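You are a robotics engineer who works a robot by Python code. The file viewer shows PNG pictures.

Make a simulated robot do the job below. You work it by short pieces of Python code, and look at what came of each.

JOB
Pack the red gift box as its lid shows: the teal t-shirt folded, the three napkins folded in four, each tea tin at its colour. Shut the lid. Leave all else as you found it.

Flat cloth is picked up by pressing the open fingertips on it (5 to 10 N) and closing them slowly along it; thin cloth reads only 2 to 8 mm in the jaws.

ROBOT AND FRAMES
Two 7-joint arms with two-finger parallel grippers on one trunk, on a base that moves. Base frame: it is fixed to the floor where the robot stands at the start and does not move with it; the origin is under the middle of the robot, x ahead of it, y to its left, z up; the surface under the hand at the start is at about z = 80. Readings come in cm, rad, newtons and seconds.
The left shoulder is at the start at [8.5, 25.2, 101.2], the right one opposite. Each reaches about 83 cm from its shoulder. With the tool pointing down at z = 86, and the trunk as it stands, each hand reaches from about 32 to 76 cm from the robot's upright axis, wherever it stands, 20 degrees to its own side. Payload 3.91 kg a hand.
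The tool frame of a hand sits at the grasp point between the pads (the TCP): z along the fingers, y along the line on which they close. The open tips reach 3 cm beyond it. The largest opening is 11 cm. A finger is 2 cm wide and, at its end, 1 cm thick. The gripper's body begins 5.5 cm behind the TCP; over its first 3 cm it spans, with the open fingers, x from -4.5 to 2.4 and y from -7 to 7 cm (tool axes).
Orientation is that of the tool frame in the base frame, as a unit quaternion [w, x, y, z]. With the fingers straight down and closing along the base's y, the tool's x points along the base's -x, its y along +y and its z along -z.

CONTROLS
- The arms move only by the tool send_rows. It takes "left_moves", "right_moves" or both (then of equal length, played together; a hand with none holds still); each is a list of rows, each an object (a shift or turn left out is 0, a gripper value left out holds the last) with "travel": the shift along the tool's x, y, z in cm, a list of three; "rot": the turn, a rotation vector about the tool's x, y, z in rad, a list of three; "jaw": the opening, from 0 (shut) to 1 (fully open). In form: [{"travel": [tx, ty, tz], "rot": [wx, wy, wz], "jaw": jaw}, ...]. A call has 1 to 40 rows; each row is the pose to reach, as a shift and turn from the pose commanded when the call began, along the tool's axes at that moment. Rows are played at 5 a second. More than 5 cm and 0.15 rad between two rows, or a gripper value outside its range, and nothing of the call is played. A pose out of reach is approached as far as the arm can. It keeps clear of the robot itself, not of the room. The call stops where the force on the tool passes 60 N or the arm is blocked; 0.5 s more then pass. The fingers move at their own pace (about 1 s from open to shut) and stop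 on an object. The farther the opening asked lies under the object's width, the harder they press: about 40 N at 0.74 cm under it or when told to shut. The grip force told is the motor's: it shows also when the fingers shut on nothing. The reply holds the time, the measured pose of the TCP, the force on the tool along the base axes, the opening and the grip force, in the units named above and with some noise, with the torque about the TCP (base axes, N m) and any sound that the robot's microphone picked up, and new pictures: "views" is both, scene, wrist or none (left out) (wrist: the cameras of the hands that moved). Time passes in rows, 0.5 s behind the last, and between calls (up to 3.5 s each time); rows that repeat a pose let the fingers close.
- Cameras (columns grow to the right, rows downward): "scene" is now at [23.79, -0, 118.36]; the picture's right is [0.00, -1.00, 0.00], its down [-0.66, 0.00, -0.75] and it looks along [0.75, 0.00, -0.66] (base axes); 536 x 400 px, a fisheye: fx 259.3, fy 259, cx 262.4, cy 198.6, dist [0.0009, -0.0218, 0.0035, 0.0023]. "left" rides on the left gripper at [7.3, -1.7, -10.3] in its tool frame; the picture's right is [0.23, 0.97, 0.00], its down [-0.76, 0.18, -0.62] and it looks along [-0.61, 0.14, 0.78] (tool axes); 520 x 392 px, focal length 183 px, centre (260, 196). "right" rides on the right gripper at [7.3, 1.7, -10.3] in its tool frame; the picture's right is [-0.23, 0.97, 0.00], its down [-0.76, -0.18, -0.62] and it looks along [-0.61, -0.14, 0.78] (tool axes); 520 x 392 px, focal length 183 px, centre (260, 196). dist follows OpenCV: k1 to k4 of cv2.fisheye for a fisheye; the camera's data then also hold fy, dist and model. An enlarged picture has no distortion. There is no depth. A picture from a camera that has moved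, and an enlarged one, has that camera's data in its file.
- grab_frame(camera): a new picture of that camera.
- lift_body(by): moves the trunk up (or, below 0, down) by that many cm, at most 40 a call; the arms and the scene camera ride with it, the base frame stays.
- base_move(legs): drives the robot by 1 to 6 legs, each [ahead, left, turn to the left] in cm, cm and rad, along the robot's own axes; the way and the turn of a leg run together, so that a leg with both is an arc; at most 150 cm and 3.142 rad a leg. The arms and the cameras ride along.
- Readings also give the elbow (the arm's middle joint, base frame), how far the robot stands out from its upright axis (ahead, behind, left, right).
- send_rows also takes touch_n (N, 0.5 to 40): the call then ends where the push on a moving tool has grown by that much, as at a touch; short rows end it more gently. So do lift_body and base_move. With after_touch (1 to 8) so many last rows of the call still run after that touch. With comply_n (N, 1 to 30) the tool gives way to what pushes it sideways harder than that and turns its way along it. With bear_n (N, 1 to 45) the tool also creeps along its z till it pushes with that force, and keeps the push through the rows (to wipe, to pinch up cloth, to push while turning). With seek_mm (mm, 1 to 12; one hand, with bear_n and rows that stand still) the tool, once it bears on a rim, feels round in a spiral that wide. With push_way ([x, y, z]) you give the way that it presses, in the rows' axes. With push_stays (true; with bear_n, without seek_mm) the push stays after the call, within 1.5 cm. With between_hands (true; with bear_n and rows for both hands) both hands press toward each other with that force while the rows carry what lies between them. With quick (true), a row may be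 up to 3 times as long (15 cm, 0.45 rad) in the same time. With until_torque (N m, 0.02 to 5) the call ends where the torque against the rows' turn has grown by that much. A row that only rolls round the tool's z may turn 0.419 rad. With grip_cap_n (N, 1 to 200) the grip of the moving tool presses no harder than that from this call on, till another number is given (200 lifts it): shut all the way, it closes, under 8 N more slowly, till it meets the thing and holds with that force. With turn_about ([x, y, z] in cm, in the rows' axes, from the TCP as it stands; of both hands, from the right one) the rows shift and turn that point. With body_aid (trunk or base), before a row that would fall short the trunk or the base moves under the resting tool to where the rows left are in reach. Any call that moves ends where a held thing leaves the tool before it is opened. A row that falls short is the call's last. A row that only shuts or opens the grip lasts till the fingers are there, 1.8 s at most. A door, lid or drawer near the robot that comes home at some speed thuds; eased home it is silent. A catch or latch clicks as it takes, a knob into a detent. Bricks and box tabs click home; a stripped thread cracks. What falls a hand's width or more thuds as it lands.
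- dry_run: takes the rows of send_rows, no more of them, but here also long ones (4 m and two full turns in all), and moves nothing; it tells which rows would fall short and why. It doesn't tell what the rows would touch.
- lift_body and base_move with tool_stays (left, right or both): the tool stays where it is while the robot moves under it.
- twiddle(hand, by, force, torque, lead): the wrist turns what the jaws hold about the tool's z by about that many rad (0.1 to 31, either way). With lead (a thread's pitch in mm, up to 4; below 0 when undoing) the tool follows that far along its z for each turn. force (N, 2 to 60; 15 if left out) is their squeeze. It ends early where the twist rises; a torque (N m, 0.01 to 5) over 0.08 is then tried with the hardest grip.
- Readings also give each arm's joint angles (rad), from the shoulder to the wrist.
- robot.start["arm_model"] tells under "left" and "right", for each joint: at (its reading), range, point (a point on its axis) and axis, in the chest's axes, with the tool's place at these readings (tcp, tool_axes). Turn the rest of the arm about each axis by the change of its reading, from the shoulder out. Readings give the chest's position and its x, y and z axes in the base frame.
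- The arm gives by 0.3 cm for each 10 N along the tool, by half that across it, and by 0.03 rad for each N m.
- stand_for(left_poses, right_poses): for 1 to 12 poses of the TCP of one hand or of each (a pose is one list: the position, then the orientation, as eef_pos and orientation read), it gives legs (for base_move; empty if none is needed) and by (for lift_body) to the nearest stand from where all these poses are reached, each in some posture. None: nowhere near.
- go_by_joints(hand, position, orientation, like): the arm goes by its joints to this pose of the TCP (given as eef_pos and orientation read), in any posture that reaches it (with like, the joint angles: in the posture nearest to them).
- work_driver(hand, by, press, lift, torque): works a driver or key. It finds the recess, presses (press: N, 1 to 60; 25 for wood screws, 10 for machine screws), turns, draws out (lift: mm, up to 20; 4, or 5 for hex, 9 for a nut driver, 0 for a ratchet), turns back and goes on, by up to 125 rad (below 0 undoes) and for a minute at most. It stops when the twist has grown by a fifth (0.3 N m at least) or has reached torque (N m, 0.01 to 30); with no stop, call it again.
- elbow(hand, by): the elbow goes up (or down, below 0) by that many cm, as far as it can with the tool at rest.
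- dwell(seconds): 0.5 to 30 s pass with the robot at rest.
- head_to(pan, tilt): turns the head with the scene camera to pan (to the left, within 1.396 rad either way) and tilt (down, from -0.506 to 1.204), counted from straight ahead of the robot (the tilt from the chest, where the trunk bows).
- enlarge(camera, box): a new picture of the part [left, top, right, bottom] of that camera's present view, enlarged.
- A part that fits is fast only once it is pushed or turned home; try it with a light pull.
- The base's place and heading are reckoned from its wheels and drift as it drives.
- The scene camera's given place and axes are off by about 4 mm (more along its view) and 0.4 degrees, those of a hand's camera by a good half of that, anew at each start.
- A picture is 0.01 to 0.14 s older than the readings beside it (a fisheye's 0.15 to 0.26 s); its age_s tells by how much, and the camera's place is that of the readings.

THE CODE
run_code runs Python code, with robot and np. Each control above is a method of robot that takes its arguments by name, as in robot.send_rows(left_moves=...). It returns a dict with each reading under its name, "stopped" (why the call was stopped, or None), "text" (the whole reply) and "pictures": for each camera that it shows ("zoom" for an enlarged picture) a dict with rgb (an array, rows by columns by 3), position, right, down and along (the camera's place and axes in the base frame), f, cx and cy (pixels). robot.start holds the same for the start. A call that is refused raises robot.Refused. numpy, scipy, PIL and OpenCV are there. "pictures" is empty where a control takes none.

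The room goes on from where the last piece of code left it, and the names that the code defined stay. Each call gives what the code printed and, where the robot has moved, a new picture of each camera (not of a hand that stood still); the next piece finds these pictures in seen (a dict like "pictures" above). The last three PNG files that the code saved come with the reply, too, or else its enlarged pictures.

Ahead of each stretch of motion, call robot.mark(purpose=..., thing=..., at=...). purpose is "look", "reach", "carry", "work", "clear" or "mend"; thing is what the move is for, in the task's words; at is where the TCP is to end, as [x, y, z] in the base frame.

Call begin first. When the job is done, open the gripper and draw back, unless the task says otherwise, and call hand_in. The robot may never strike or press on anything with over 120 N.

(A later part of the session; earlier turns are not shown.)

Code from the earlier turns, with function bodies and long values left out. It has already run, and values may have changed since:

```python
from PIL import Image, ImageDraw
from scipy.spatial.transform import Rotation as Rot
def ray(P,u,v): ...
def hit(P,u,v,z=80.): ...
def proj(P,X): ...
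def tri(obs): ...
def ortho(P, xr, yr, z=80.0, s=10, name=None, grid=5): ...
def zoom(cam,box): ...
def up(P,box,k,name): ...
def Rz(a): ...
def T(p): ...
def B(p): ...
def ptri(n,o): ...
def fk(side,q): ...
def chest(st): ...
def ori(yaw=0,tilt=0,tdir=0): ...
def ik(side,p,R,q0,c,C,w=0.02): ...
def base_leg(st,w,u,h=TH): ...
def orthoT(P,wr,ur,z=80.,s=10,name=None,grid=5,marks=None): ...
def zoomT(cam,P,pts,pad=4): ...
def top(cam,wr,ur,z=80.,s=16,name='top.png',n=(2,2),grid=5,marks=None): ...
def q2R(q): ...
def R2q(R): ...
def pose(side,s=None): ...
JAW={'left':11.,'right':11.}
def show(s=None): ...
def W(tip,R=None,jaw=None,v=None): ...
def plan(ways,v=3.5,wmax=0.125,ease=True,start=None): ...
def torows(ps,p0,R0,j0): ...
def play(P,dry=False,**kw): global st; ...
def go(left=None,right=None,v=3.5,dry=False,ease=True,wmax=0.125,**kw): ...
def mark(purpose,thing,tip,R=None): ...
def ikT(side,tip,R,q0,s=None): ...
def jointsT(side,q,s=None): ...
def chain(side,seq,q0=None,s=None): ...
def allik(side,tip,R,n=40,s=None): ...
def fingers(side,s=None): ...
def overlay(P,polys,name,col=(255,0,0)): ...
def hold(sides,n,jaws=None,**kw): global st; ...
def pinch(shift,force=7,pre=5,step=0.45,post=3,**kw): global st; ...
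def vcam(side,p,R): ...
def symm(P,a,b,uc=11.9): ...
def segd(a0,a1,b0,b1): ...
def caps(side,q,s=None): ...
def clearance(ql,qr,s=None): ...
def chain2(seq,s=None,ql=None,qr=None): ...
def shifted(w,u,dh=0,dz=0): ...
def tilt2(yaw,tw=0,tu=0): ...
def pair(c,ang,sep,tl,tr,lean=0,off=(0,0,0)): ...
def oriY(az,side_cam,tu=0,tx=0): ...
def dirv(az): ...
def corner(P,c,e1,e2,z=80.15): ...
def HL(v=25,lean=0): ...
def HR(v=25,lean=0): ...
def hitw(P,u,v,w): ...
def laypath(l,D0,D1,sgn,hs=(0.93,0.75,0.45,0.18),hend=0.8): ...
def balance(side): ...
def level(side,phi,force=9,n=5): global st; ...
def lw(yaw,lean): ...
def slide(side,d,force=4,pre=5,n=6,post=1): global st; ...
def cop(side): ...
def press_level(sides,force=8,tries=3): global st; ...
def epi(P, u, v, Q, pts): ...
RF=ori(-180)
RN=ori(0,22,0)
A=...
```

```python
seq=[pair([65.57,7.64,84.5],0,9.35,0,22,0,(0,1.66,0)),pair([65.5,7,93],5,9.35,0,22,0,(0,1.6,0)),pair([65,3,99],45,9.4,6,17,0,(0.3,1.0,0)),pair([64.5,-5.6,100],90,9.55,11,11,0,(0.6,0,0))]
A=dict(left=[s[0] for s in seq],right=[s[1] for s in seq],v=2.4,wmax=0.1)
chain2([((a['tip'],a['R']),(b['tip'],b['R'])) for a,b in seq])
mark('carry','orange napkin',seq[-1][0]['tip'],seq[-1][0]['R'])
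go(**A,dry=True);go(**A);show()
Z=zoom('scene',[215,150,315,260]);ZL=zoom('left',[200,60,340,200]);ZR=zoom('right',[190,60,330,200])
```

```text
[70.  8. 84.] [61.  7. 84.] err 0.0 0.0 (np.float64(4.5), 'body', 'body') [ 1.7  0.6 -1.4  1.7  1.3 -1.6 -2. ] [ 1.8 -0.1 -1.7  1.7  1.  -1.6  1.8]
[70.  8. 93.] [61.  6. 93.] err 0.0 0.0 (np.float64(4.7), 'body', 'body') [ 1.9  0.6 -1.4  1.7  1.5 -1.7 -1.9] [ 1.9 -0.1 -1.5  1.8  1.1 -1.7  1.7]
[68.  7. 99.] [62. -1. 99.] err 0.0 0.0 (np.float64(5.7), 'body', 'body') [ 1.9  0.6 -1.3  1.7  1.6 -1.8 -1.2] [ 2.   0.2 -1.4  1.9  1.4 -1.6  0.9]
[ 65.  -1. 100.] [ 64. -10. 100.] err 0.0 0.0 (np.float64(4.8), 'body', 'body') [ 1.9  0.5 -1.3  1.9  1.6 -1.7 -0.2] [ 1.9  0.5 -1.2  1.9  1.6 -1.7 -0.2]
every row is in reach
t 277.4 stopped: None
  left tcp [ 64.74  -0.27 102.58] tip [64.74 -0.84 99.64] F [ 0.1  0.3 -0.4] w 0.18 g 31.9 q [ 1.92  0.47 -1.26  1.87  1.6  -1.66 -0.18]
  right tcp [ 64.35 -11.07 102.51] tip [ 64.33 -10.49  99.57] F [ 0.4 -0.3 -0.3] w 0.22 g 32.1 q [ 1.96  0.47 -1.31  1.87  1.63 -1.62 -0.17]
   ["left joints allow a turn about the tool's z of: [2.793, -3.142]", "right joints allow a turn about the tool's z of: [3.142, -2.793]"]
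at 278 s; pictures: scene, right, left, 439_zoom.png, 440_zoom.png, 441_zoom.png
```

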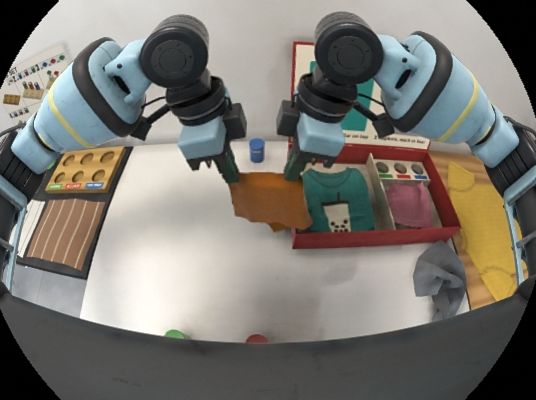

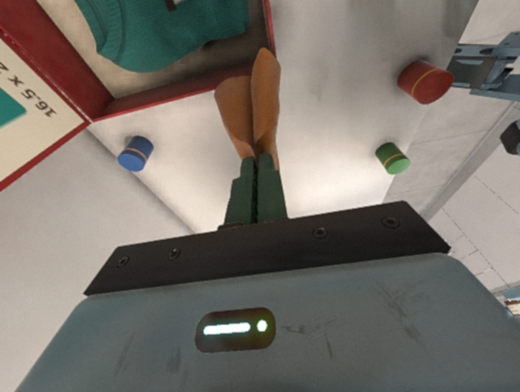

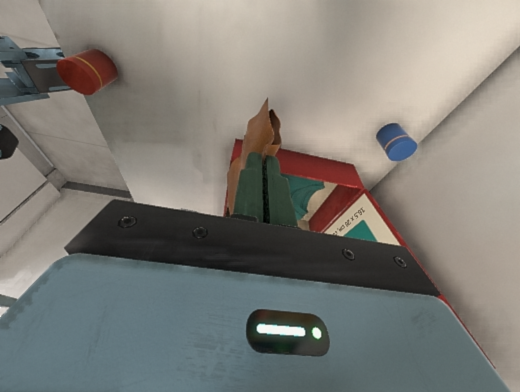

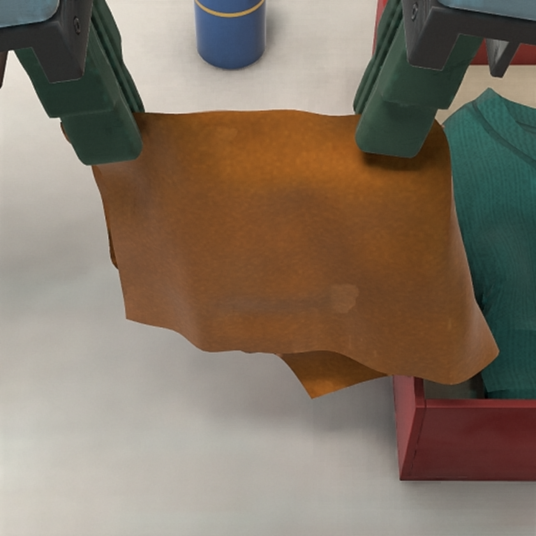

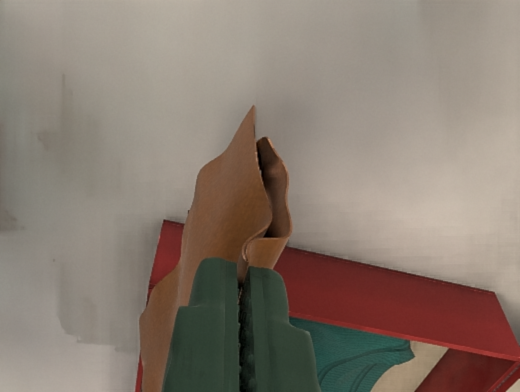

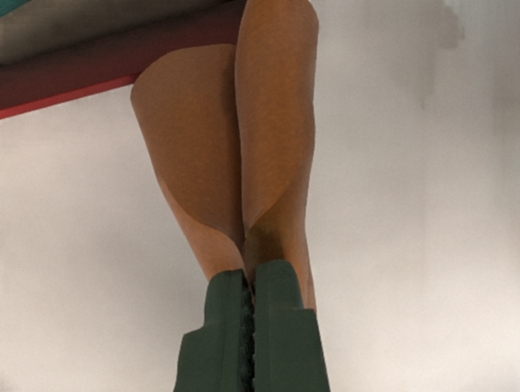

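```python
Rr_=ori(90,75,90)
mark('mend','orange napkin',[65,7,116],HL(20))
A=dict(left=[W([65,3.5,105],HL(12)),W([65,5,107],HL(13),v=0.7),W([65,7,112],HL(17)),W([65,7,116],HL(20))],
       right=[W([64.5,-6.1,105],HR(14)),W([64.5,-5.8,107],HR(20),3.5,v=0.7),W([64.5,-11,108],HR(45),4.5),W([64.5,-13,105],Rr_,4.5)],v=2.5,wmax=0.12)
chain2([((a['tip'],a['R']),(b['tip'],b['R'])) for a,b in zip(A['left'],A['right'])])
go(**A,dry=True);go(**A);st=robot.dwell(seconds=2.5);show()
Z=zoom('scene',[120,80,280,260]);ZL=zoom('left',[170,0,350,200]);ZR=zoom('right',[150,40,370,230])
```

```text
[ 65.   4. 105.] [ 64.  -6. 105.] err 0.0 0.0 (np.float64(5.6), 'body', 'body') [ 2.   0.6 -1.2  1.9  1.7 -1.7 -0.2] [ 2.   0.4 -1.3  1.8  1.7 -1.6 -0.1]
[ 65.   5. 107.] [ 64.  -6. 107.] err 0.0 0.0 (np.float64(8.2), 'body', 'body') [ 2.   0.6 -1.1  1.9  1.8 -1.8 -0.3] [ 2.   0.4 -1.2  1.8  1.7 -1.6 -0.1]
[ 65.   7. 112.] [ 64. -11. 108.] err 0.0 0.0 (np.float64(21.4), 'body', 'body') [ 2.1  0.6 -1.1  1.8  1.9 -1.8 -0.3] [ 1.8  0.7 -1.   2.   1.8 -1.3 -0.4]
[ 65.   7. 116.] [ 64. -13. 105.] err 0.0 0.0 (np.float64(31.2), 'body', 'body') [ 2.1  0.6 -1.   1.8  1.9 -1.8 -0.3] [ 1.2  0.8 -0.7  2.   2.1 -1.  -0.8]
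every row is in reach
t 284.2 stopped: None
  left tcp [ 64.99   8.12 118.74] tip [ 65.     7.09 115.92] F [ 0.1  0.3 -0.5] w 0.18 g 32.6 q [ 2.15  0.66 -1.08  1.76  1.94 -1.78 -0.32]
  right tcp [ 64.49 -15.84 105.81] tip [ 64.48 -12.94 105.03] F [ 0.3 -0.3 -0.4] w 4.46 g 0.0 q [ 1.27  0.86 -0.75  2.    2.1  -0.93 -0.85]
at 284 s; pictures: scene, right, left, 446_zoom.png, 447_zoom.png, 448_zoom.png
```

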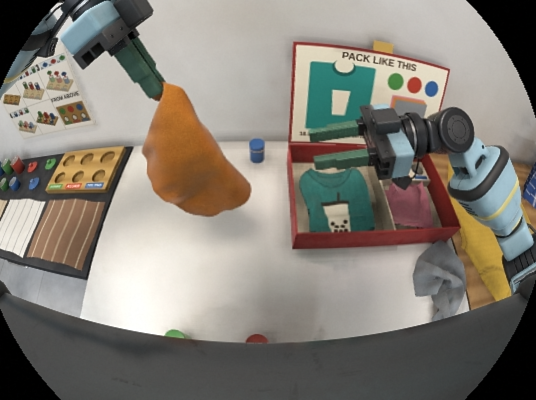

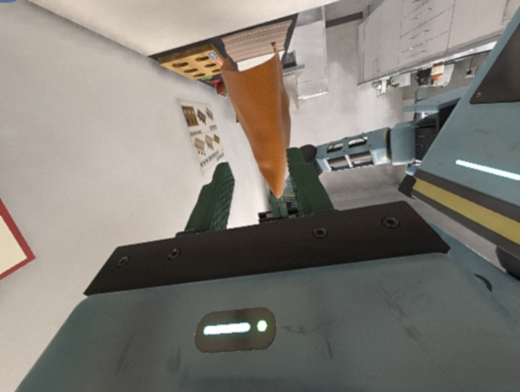

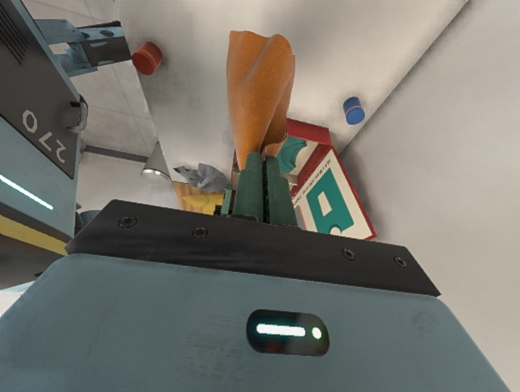

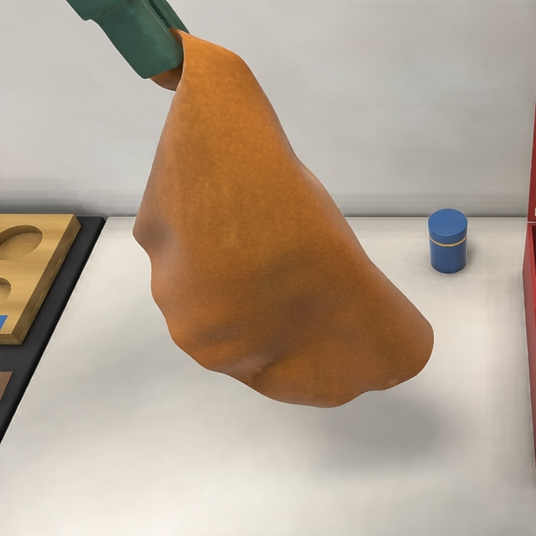

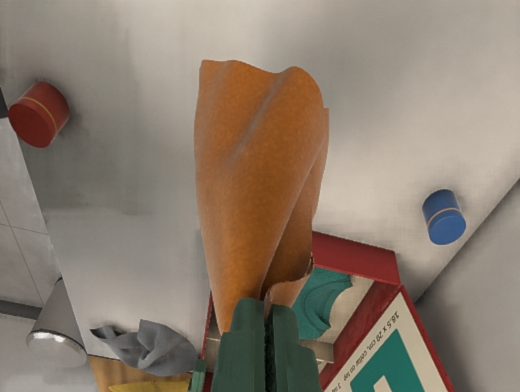

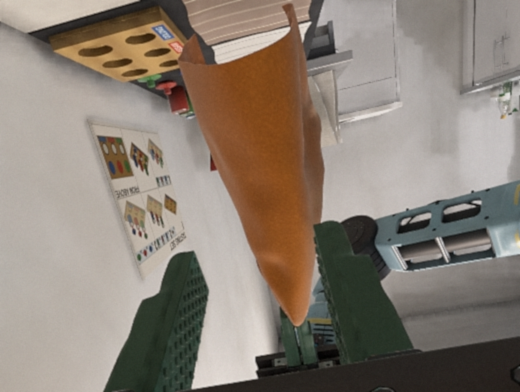

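```python
ZR2=zoom('right',[210,25,310,110]);ZL2=zoom('left',[215,20,315,110]);ZL3=zoom('left',[245,90,315,160])
```

```text
at 284 s; pictures: 450_zoom.png, 451_zoom.png, 452_zoom.png
```

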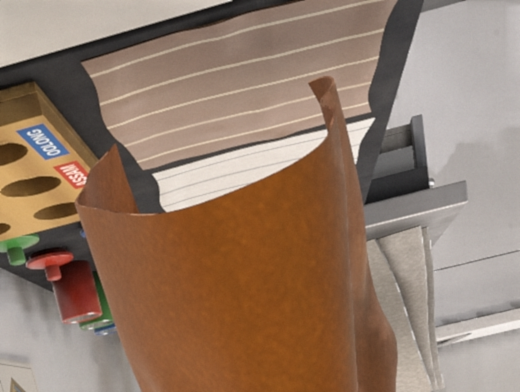

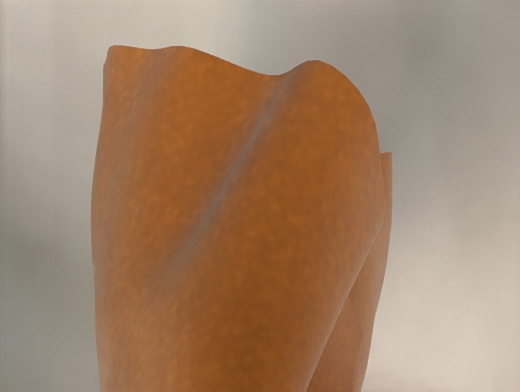

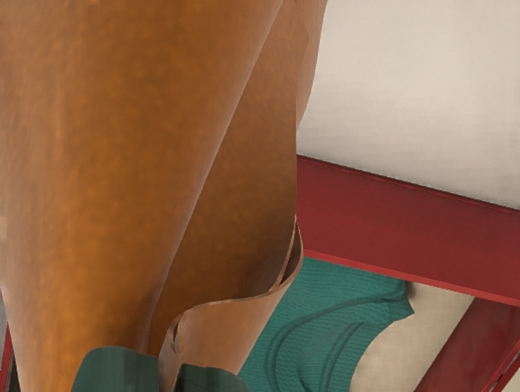

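```python
Cf=ptri('far bottom corner',[(ZR2,114,145),(ZL2,391,153)])
for a in [(180,255),(300,395),(434,335),(420,375),(400,385),(355,395),(330,407)]:
    for b in [(76,203),(160,212),(326,135),(332,78),(309,82)]:
        X,e=tri([(Z,*a),(ZR2,*b)]); 
        if np.abs(e).max()<14: print(a,b,T(X).round(1),np.round(e).tolist())
```

```text
far bottom corner [68.2  6.8 91.8] [[-11.7, 5.9], [-11.1, -5.6]]
(300, 395) (326, 135) [61.2  5.2 93.7] [[1.0, 4.0], [-7.0, 9.0]]
(434, 335) (160, 212) [65.3 -3.9 96.1] [[-0.0, -5.0], [8.0, -14.0]]
(420, 375) (326, 135) [61.6 -3.1 95.6] [[1.0, 3.0], [-6.0, 8.0]]
(400, 385) (326, 135) [61.3 -1.7 95.2] [[0.0, 0.0], [-0.0, -0.0]]
(400, 385) (309, 82) [61.7 -1.6 94.2] [[1.0, 3.0], [-7.0, 9.0]]
(355, 395) (326, 135) [61.1  1.4 94.4] [[-0.0, -1.0], [1.0, -2.0]]
(355, 395) (309, 82) [61.5  1.6 93.2] [[1.0, 3.0], [-5.0, 8.0]]
(330, 407) (326, 135) [60.8  3.2 93.8] [[-1.0, -4.0], [7.0, -9.0]]
(330, 407) (332, 78) [60.8  3.3 92.8] [[1.0, 3.0], [-6.0, 8.0]]
(330, 407) (309, 82) [61.3  3.4 92.6] [[-0.0, -0.0], [0.0, -1.0]]
at 284 s; pictures: none, as the robot has not moved
```

```python
Rr_=ori(65,72,65)
gl=np.array([66,7,120.])
Cp=gl+Rz(np.radians(150))@(Cf-np.array([65,7.1,115.9]));print(Cp)
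pre=Cp+[0,0,1.2]-9*Rr_[:,2]
A=dict(left=[W([65.3,7,118],Rz(np.radians(50))@HL(20)),W([65.7,7,119.5],Rz(np.radians(100))@HL(20)),W(gl,Rz(np.radians(150))@HL(20))],
       right=[W([63,-13,104],ori(82,74,82)),W([60,-9,102],ori(73,73,73)),W(pre,Rr_)],v=2.5,wmax=0.12)
chain2([((a['tip'],a['R']),(b['tip'],b['R'])) for a,b in zip(A['left'],A['right'])])
mark('mend','orange napkin',pre,Rr_)
go(**A,dry=True)
```

```text
[63.31887097  8.84477583 95.9316651 ]
[ 65.   7. 118.] [ 63. -13. 104.] err 0.0 0.0 (np.float64(28.7), 'body', 'body') [ 2.3  0.7 -1.2  1.9  1.8 -1.7  0.6] [ 1.2  1.  -0.8  2.2  1.9 -0.7 -0.7]
[ 66.   7. 120.] [ 60.  -9. 102.] err 0.0 0.0 (np.float64(25.2), 'cam', 'body') [ 2.5  0.5 -1.3  1.8  1.7 -1.9  1.5] [ 1.1  0.9 -0.8  2.4  1.3 -0.7 -0.1]
[ 66.   7. 120.] [ 60.   1. 100.] err 0.0 0.0 (np.float64(20.9), 'cam', 'body') [ 2.7  0.4 -1.6  1.6  1.9 -2.   2.3] [ 1.   0.4 -0.9  2.4  0.6 -1.   0.2]
every row is in reach
at 284 s; pictures: scene
```

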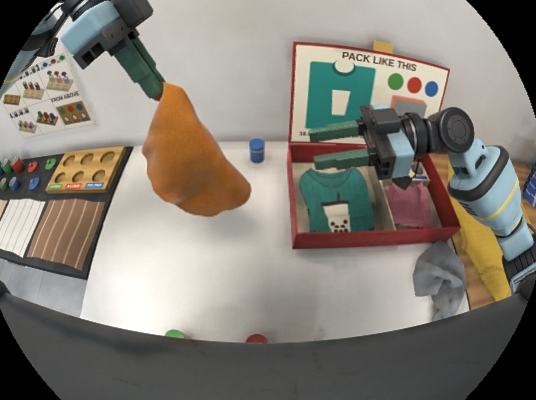

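```python
pre=Cp+[0,0,0.5]-12*Rr_[:,2]
A['right']=[W([63.5,-13,104],ori(82,74,82)),W([61,-9,102],ori(73,73,73)),W(pre,Rr_)]
mark('mend','orange napkin',pre,Rr_)
go(**A);st=robot.dwell(seconds=2.5);show()
Z=zoom('scene',[100,60,260,260]);ZL=zoom('left',[170,0,350,200]);ZR=zoom('right',[160,40,380,230])
```

```text
t 291.9 stopped: None
  left tcp [ 65.53   6.13 122.86] tip [ 66.03   7.03 120.04] F [-0.1  0.3 -0.1] w 0.18 g 32.2 q [ 2.68  0.36 -1.64  1.6   1.92 -1.95  2.24]
  right tcp [ 57.24  -4.1  101.11] tip [ 58.45  -1.52 100.17] F [ 0.4 -0.4 -0.5] w 4.46 g 0.0 q [ 1.13  0.6  -0.98  2.44  0.63 -0.89  0.4 ]
at 292 s; pictures: scene, right, left, 457_zoom.png, 458_zoom.png, 459_zoom.png
```

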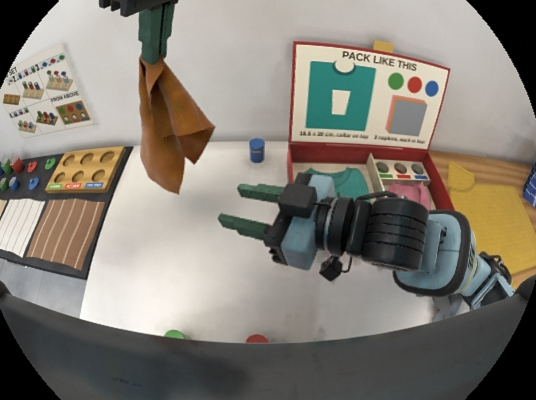

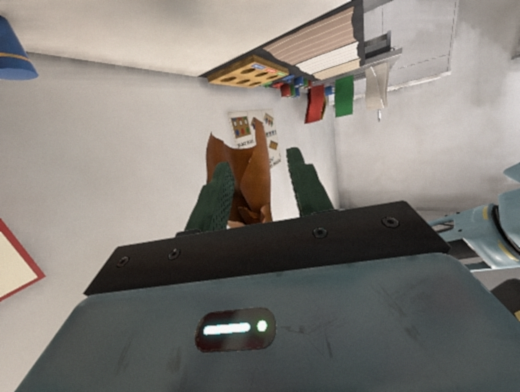

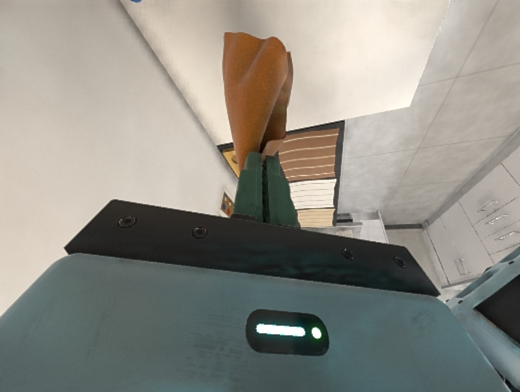

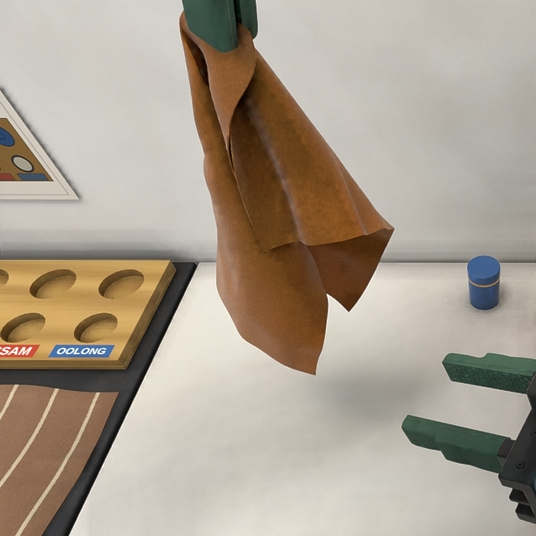

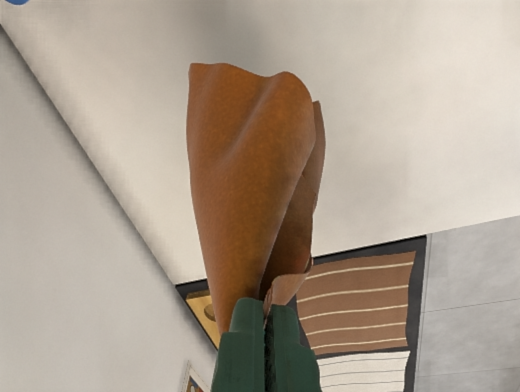

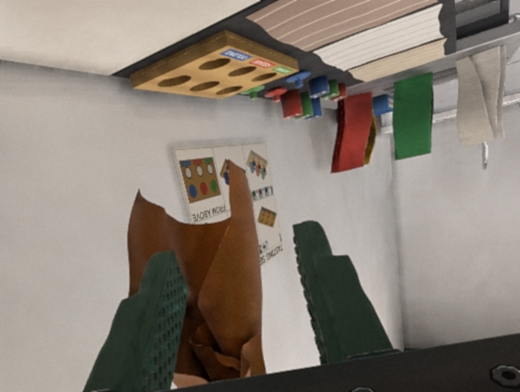

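```python
Cc=ptri('corner',[(Z,315,375),(ZR,229,160)]);ptri('corner 3',[(Z,315,375),(ZR,229,160),(ZL,318,101)])
def best(P,a,Q,poly,n=60):
    poly=np.array(poly,float);pts=np.concatenate([np.linspace(poly[i],poly[i+1],n) for i in range(len(poly)-1)])
    r=[(np.abs(tri([(P,*a),(Q,*b)])[1]).max(),tuple(b)) for b in pts];e,b=min(r);X=T(tri([(P,*a),(Q,*b)])[0]);print(a,np.round(b),X.round(1),round(e,1));return X
for a in[(323,345),(328,305)]: best(Z,a,ZR,[(229,160),(231,215),(215,255),(198,300)])
for a in[(275,357),(240,335)]: best(Z,a,ZR,[(229,160),(245,172),(255,215),(260,260)])
ptri('other',[(Z,348,310),(ZR,139,190)])
overlay(Z,fingers('right'),'a.png');Z3=zoom('right',[235,105,285,165]);Image.fromarray(Z3['rgb']).save('c.png')
```

```text
corner [63.9  8.9 95.7] [[0.6, -1.1], [1.3, -1.1]]
corner 3 [63.7  8.7 95.8] [[2.5, 0.7], [3.3, -0.1], [-2.2, 2.2]]
(323, 345) [230. 218.] [64.   7.4 99.2] 0.1
(328, 305) [212. 263.] [ 65.7   6.7 101.8] 0.1
(275, 357) [240. 168.] [65.3 12.4 96.2] 0.0
(240, 335) [249. 190.] [66.2 14.9 97.9] 0.1
other [70.7  7.2 96.1] [[0.5, -0.6], [0.7, -0.6]]
at 292 s; pictures: a.png, c.png
```

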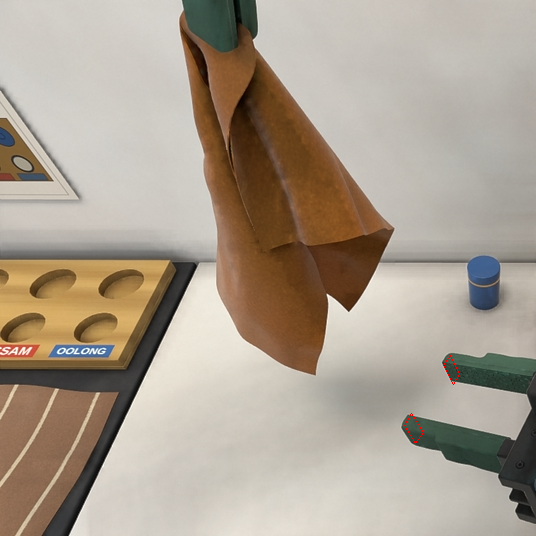

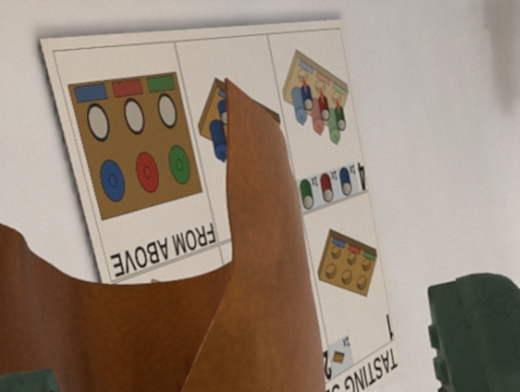

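```python
Rr_=ori(67,75,67);tg=np.array([64.55,10.1,96.9])
mark('mend','orange napkin',tg,Rr_)
go(right=[W(tg-5.5*Rr_[:,2],Rr_,3.4),W(tg,Rr_,3.0)],v=2)
hold(['right'],0,jaws=[0.]);show()
Z=zoom('scene',[130,130,230,230]);ZR=zoom('right',[200,100,330,200])
```

```text
t 294.9 stopped: None
  left tcp [ 65.53   6.13 122.86] tip [ 66.03   7.03 120.04] F [-0.   0.3  0. ] w 0.18 g 32.3 q [ 2.68  0.36 -1.64  1.6   1.92 -1.95  2.24]
  right tcp [63.44  7.48 97.59] tip [64.56 10.16 96.83] F [ 0.3 -0.5 -0.3] w 0.18 g 39.8 q [ 1.18  0.26 -1.1   2.    0.57 -0.71  0.27]
   ["right joints allow a turn about the tool's z of: [1.92, -5.934]"]
at 295 s; pictures: scene, right, 464_zoom.png, 465_zoom.png
```

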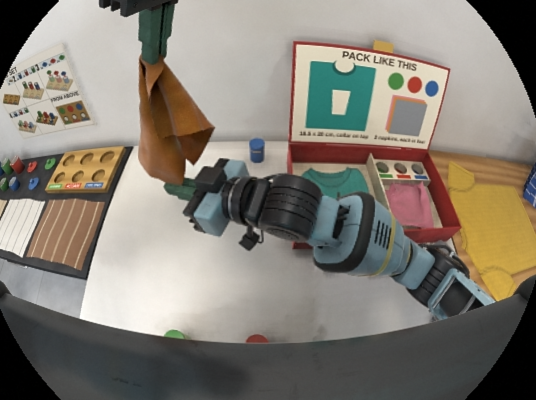

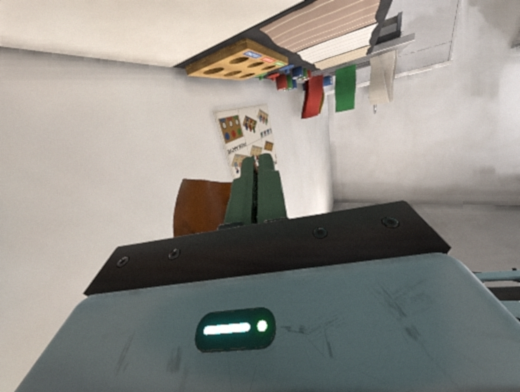

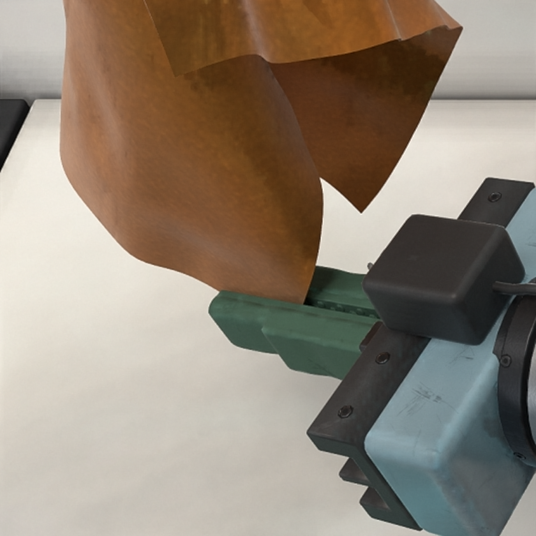

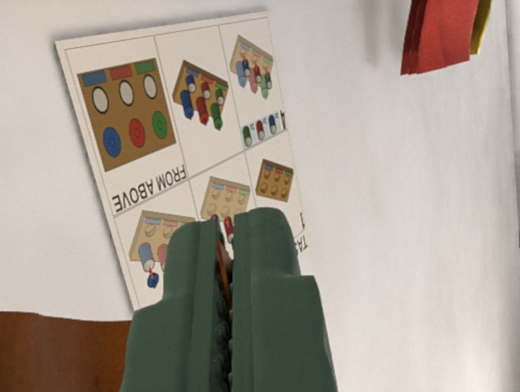

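```python
Rl_=ori(-88,72,-88);g=np.array([65,5,118.5])
mark('mend','orange napkin',g,HR(5))
A=dict(left=[W([66,17,117],Rz(np.radians(105))@HL(20)),W([66,24,110],Rz(np.radians(60))@HL(22)),W([66,25.5,106],Rz(np.radians(35))@HL(28),4.5),W([66,27,102],Rz(np.radians(10))@HL(45)),W([65.5,27,99],Rl_)],
       right=[W([64.7,7,100],ori(73,55,73)),W([65,4.5,107],ori(80,32,80)),W([65,4.5,111.5],ori(85,20,85)),W([65,5,116],HR(12)),W(g,HR(8))],v=2.8,wmax=0.13)
chain2([((a['tip'],a['R']),(b['tip'],b['R'])) for a,b in zip(A['left'],A['right'])])
go(**A,dry=True);go(**A);st=robot.dwell(seconds=2.5);show()
Z=zoom('scene',[100,60,260,260]);ZL=zoom('left',[160,40,380,230]);ZR=zoom('right',[170,20,350,200])
```

```text
[ 66.  17. 117.] [ 65.   7. 100.] err 0.0 0.0 (np.float64(17.3), 'cam', 'body') [ 2.6  0.8 -1.5  2.   1.8 -1.8  1.4] [ 1.6  0.3 -1.2  2.   1.  -1.   0.3]
[ 66.  24. 110.] [ 65.   4. 107.] err 0.0 0.0 (np.float64(15.3), 'body', 'body') [ 2.4  1.2 -1.5  2.1  1.8 -1.5  0.4] [ 1.9  0.2 -1.2  1.7  1.5 -1.4  0.1]
[ 66.  26. 106.] [ 65.   4. 112.] err 0.0 0.0 (np.float64(18.6), 'body', 'body') [ 2.3  1.3 -1.6  2.   1.9 -1.3 -0.2] [ 2.1  0.1 -1.2  1.5  1.6 -1.6 -0. ]
[ 66.  27. 102.] [ 65.   5. 116.] err 0.0 0.0 (np.float64(27.1), 'body', 'body') [ 2.1  1.4 -1.6  1.8  2.3 -1.2 -1.1] [ 2.3 -0.1 -1.1  1.2  1.7 -1.8 -0.2]
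[66. 27. 99.] [ 65.   5. 118.] err 0.0 0.0 (np.float64(32.0), 'up', 'body') [ 1.7  1.4 -1.5  1.6  2.8 -1.3 -1.7] [ 2.3 -0.1 -1.2  1.1  1.7 -1.9 -0.2]
every row is in reach
t 303.1 stopped: None
  left tcp [65.49 29.82 99.86] tip [65.59 26.96 98.94] F [0.3 0.  0.1] w 4.46 g 0.0 q [ 1.75  1.37 -1.52  1.58  2.82 -1.26 -1.7 ]
  right tcp [ 65.05   4.65 121.55] tip [ 65.04   5.07 118.58] F [ 0.4 -0.4 -1.1] w 0.18 g 39.7 q [ 2.4  -0.11 -1.26  1.11  1.86 -1.83 -0.24]
at 303 s; pictures: scene, right, left, 470_zoom.png, 471_zoom.png, 472_zoom.png
```

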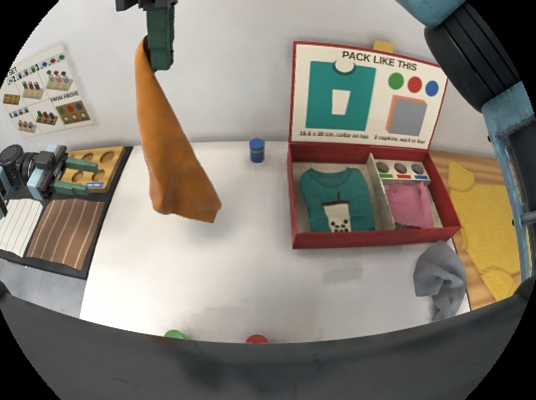

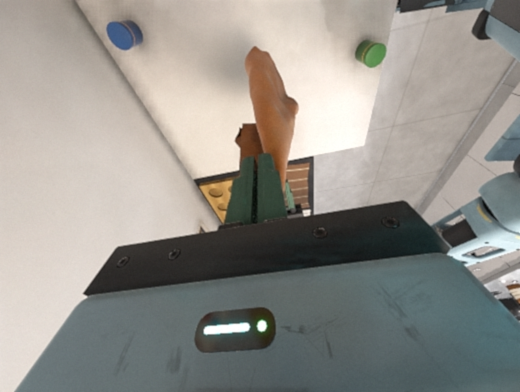

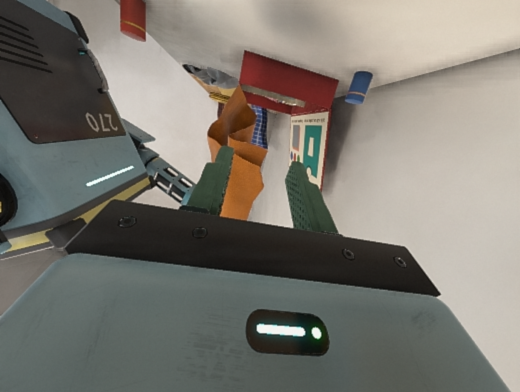

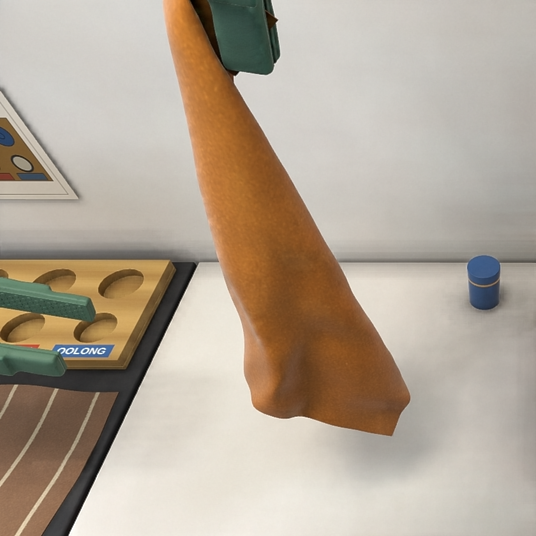

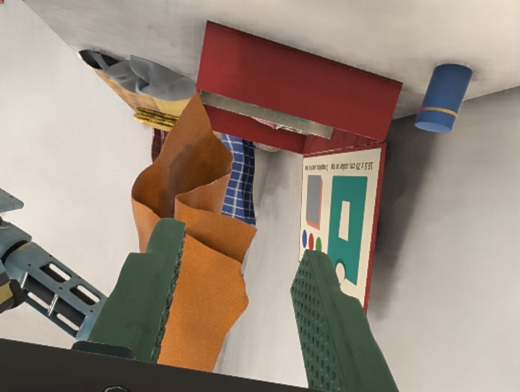

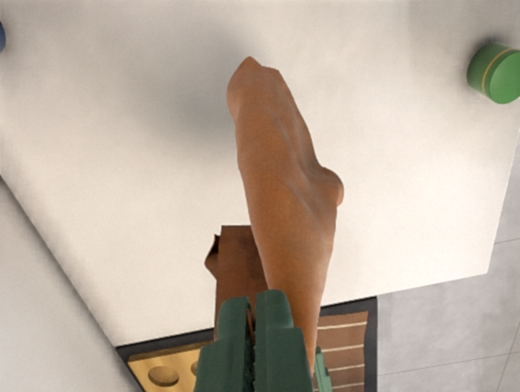

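```python
Hc=ptri('H',[(ZL,256,229),(ZR,222,226)]);Ec=ptri('E low',[(ZL,240,262),(ZR,215,236)]);ptri('E high',[(ZL,247,300),(ZR,205,265)])
Rr_=Rz(np.radians(85))@HR(8)
mark('mend','orange napkin',[65,24,98],Rl_)
A=dict(right=[W(g,Rr_)],left=[W([65,25,98.5],Rl_)],v=2,wmax=0.11)
go(**A,dry=True);go(**A);st=robot.dwell(seconds=2.5);show()
Z=zoom('scene',[100,130,230,260]);ZL=zoom('left',[200,90,330,200]);ZR=zoom('right',[190,70,320,190])
```

```text
H [68.8  9.7 99.3] [[-1.8, -0.9], [-1.9, 1.1]]
E low [ 68.6   8.7 102.6] [[2.0, 1.2], [2.3, -1.5]]
E high [ 69.6   9.3 105.7] [[-0.9, -0.6], [-1.2, 0.8]]
right hand would fall short: row 11, 12, 13, 14, 15, 16 (row 11: the arm would meet the robot's body; short by 0.0 cm and 0.105 rad; the last pose is in reach with the trunk moved by 5.0 cm; with body_aid the robot looks for a place from which the rows are in reach)
t 309.1 stopped: None
  left tcp [65.11 28.41 99.54] tip [65.19 25.55 98.62] F [ 0.2  0.1 -0.3] w 4.46 g 0.0 q [ 1.74  1.36 -1.52  1.62  2.82 -1.23 -1.7 ]
  right tcp [ 65.36   4.81 121.48] tip [ 65.02   5.03 118.51] F [ 0.3 -0.2 -0.7] w 0.18 g 40.1 q [ 2.57 -0.17 -1.6   0.92  2.23 -1.78 -1.36]
at 309 s; pictures: scene, right, left, 477_zoom.png, 478_zoom.png, 479_zoom.png
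```

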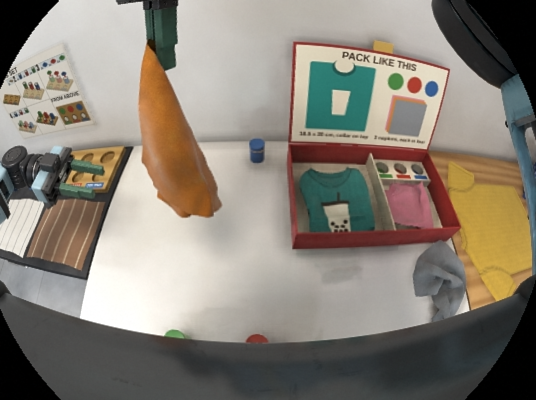

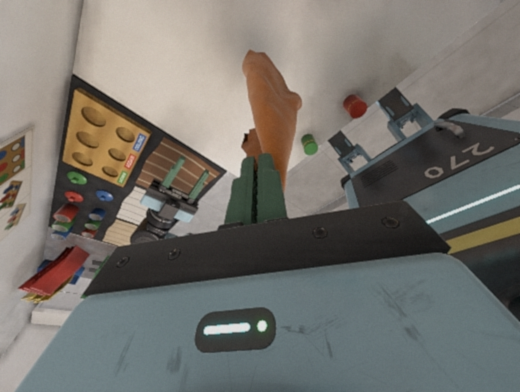

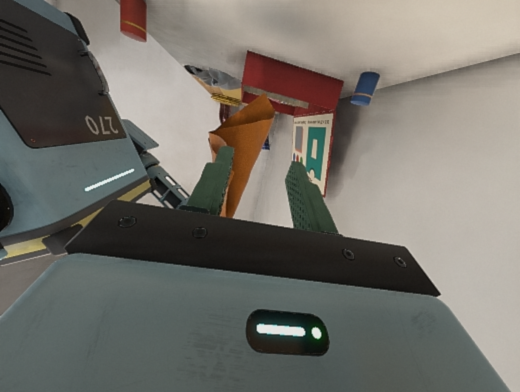

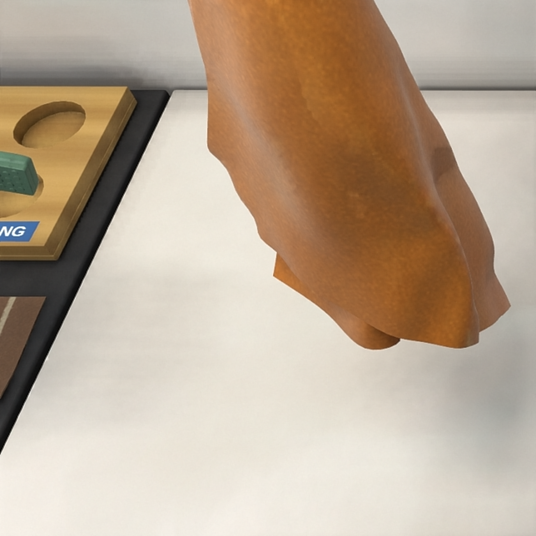

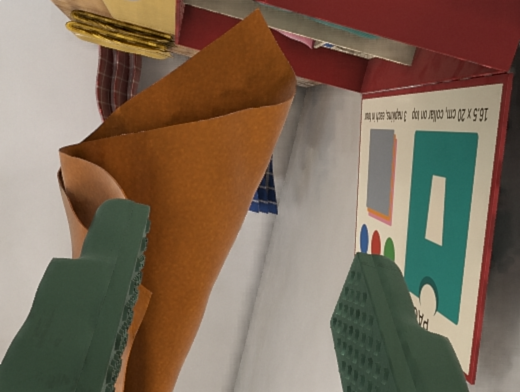

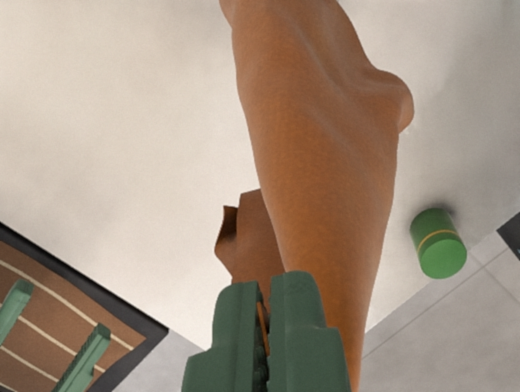

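```python
ptri('E high',[(Z,208,147),(ZR,216,249)]);ptri('E low',[(Z,257,233),(ZR,224,206)]);ptri('H',[(Z,274,276),(ZR,241,194)])
ptri('E high+L',[(Z,208,147),(ZL,151,291)])
Z3=zoom('right',[232,115,272,160]);Image.fromarray(Z3['rgb']).save('a.png')
Z4_=zoom('scene',[132,140,182,215]);Image.fromarray(Z4_['rgb']).save('b.png')
```

```text
E high [ 62.8  11.7 105.4] [[16.0, 3.5], [-5.5, 11.5]]
E low [ 62.4  11.6 100.3] [[9.5, 1.4], [-3.4, 6.9]]
H [61.5 11.3 98.2] [[9.7, 1.1], [-3.5, 6.9]]
E high+L [ 63.9  13.3 103.2] [[6.7, 20.8], [10.8, 19.5]]
at 309 s; pictures: a.png, b.png
```

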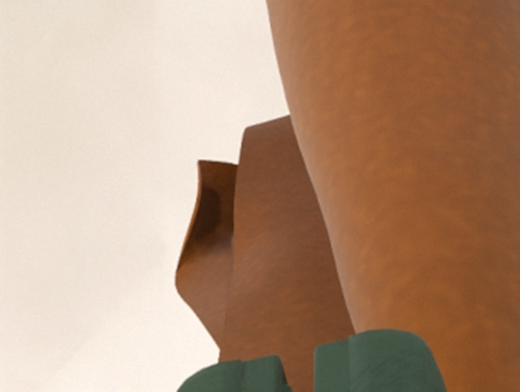

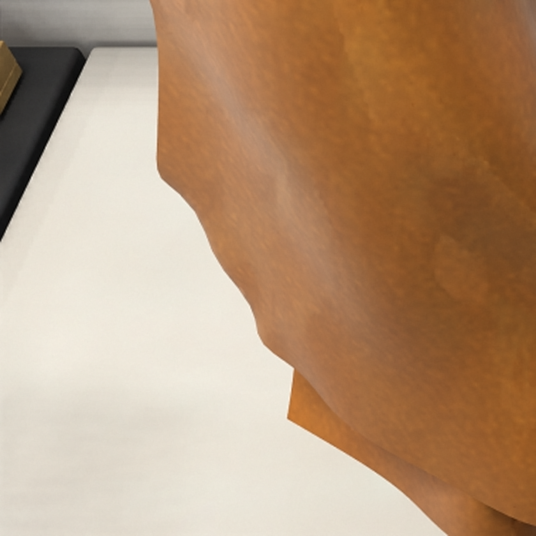

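```python
Rl_=ori(-92,78,-92)
def safe(**A):
    P=plan({k:A[k] for k in('left','right') if k in A},v=A.get('v',3.5),wmax=A.get('wmax',0.125));N=len(next(iter(P.values())));ok=True
    for a in range(0,N,40):
        t=robot.dry_run(**{sd+'_moves':torows(P[sd][a:a+40],*pose(sd),JAW[sd]) for sd in P})['text']
        if 'every row is in reach' not in t: print(t);ok=False
    if ok: go(**A)
    return ok
mark('mend','orange napkin',[62.6,18.5,104],Rl_)
safe(left=[W([62.6,18.5,104],Rl_,4.0)],v=2);show()
ZL=zoom('left',[205,85,325,195]);Z=zoom('scene',[80,130,200,230])
```

```text
t 311.3 stopped: None
  left tcp [ 62.69  21.4  104.69] tip [ 62.59  18.47 104.07] F [ 0.1  0.  -0.5] w 3.96 g 0.0 q [ 1.7   1.36 -1.39  1.84  2.86 -1.11 -1.59]
  right tcp [ 65.37   4.81 121.5 ] tip [ 65.03   5.03 118.53] F [ 0.3 -0.3 -0.7] w 0.18 g 40.1 q [ 2.58 -0.17 -1.6   0.92  2.23 -1.78 -1.36]
   ["left joints allow a turn about the tool's z of: [1.396, -4.538]"]
at 311 s; pictures: scene, left, 485_zoom.png, 486_zoom.png
```

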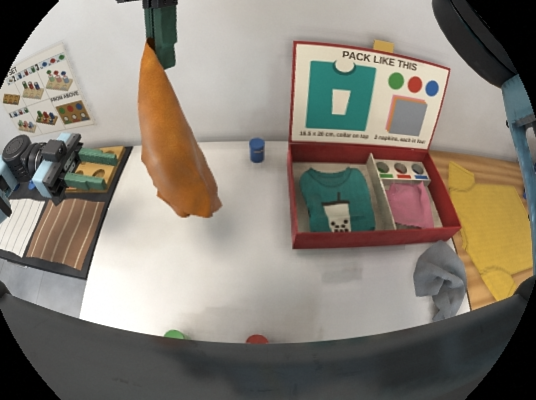

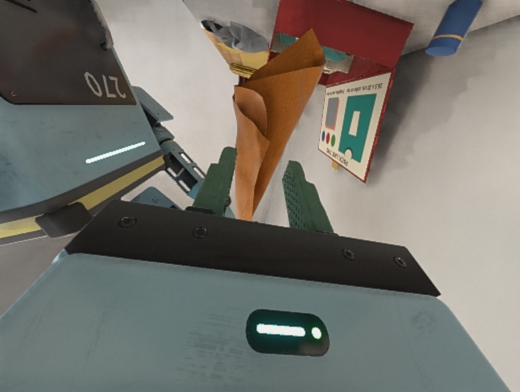

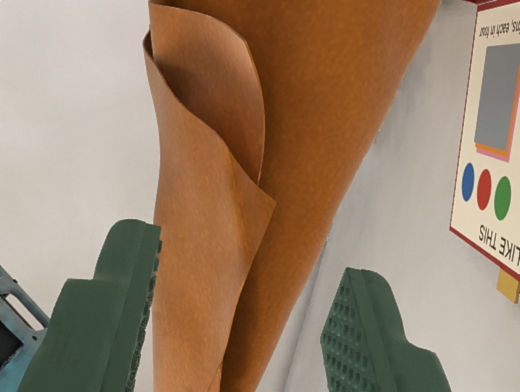

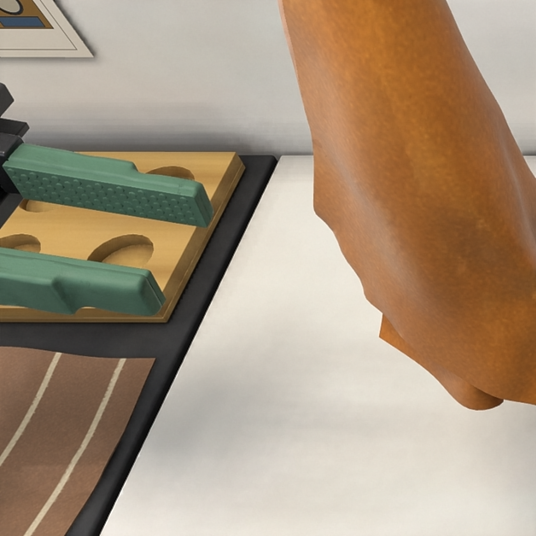

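```python
Z3=zoom('right',[232,115,272,160])
for a in [(276,203),(233,165),(243,280),(228,335),(200,118),(246,38),(265,130)]:
    print('L',a)
    best(ZL,a,Z3,[(238,163),(199,160),(190,230),(177,280),(220,348)]);best(ZL,a,Z,[(285,20),(313,140),(315,212),(335,235),(367,297),(383,315)])
best(ZL,(246,38),Z,[(383,312),(380,337),(440,380)])
```

```text
L (276, 203)
(276, 203) [199. 160.] [ 63.5   9.9 103.3] 9.1
(276, 203) [339. 243.] [ 63.4  12.4 102.9] 0.3
L (233, 165)
(233, 165) [184. 255.] [ 61.9  12.2 102.1] 0.2
(233, 165) [358. 279.] [ 61.9  11.5 102.2] 0.1
L (243, 280)
(243, 280) [181. 264.] [ 63.1  10.5 106. ] 0.1
(243, 280) [315. 210.] [ 63.   12.3 105.5] 0.1
L (228, 335)
(228, 335) [201. 318.] [ 63.1   9.9 108.4] 0.1
(228, 335) [314. 168.] [ 63.   11.4 107.8] 0.1
L (200, 118)
(200, 118) [190. 301.] [ 60.7  13.5 101. ] 0.2
(200, 118) [383. 315.] [ 60.6  10.4 101.2] 0.8
L (246, 38)
(246, 38) [195. 190.] [61.5 12.4 98.7] 0.2
(246, 38) [383. 315.] [61.9 11.4 98.9] 12.6
L (265, 130)
(265, 130) [199. 160.] [ 62.6  10.9 101. ] 2.5
(265, 130) [360. 284.] [ 62.6  12.  101. ] 0.3
(246, 38) [381. 333.] [61.5 11.6 98.7] 0.2
at 312 s; pictures: 488_zoom.png
```

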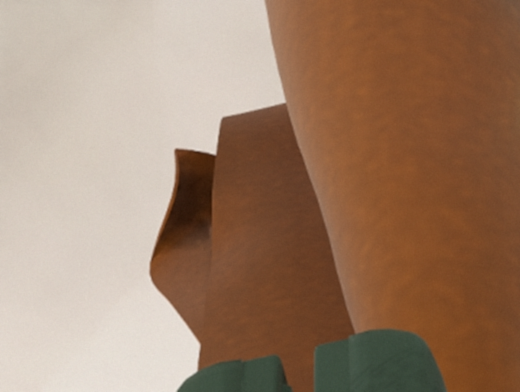

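```python
tg=np.array([62.6,10.5,106.6])
mark('mend','orange napkin',tg,Rl_)
safe(left=[W(tg-4*Rl_[:,2],Rl_,3.4),W(tg,Rl_,3.2)],v=1.8)
ZL=zoom('left',[215,110,315,195]);Z=zoom('scene',[100,105,190,195])
```

```text
at 314 s; pictures: scene, left, 491_zoom.png, 492_zoom.png
```

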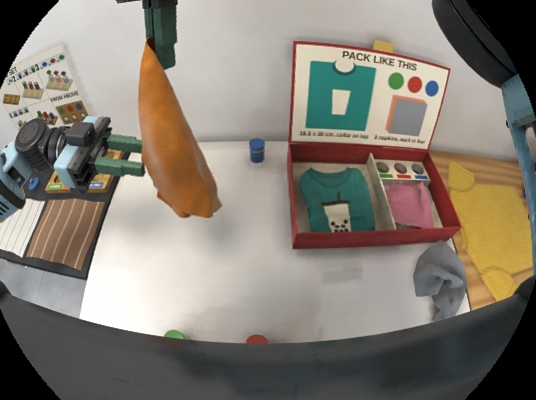

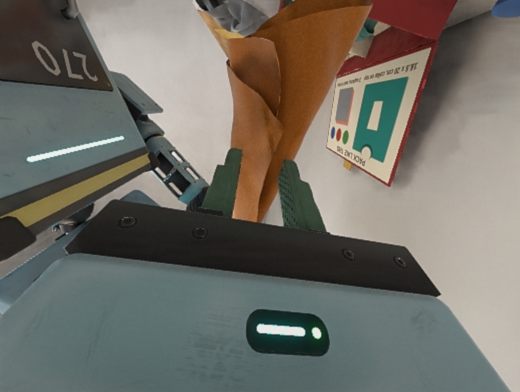

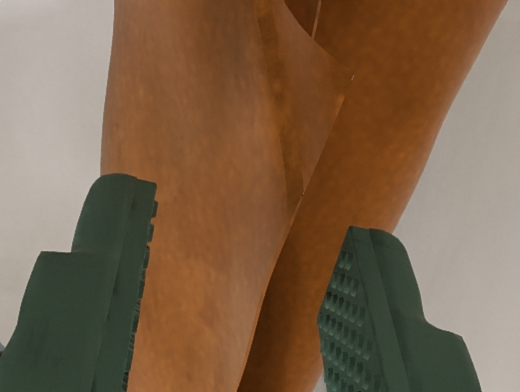

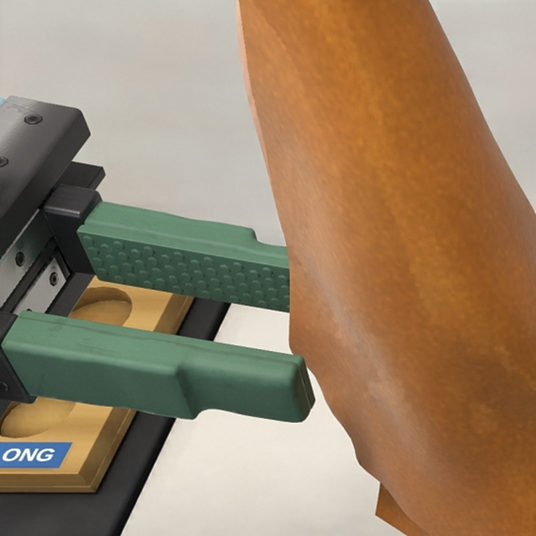

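```python
mark('mend','orange napkin',tg,Rl_)
hold(['left'],0,jaws=[0.]);show()
ZL=zoom('left',[205,60,325,195]);Z=zoom('scene',[100,105,190,215]);Z3=zoom('right',[215,110,285,180])
```

```text
t 314.3 stopped: None
  left tcp [ 62.71  13.44 107.14] tip [ 62.6   10.51 106.51] F [ 0.1  0.3 -0.2] w 0.22 g 40.0 q [ 1.73  1.25 -1.35  1.98  2.78 -0.9  -1.41]
  right tcp [ 65.36   4.81 121.48] tip [ 65.02   5.03 118.51] F [ 0.3 -0.3 -0.9] w 0.18 g 39.6 q [ 2.58 -0.17 -1.6   0.92  2.23 -1.78 -1.36]
   ["left joints allow a turn about the tool's z of: [2.269, -4.363]"]
at 314 s; pictures: scene, left, 495_zoom.png, 496_zoom.png, 497_zoom.png
```

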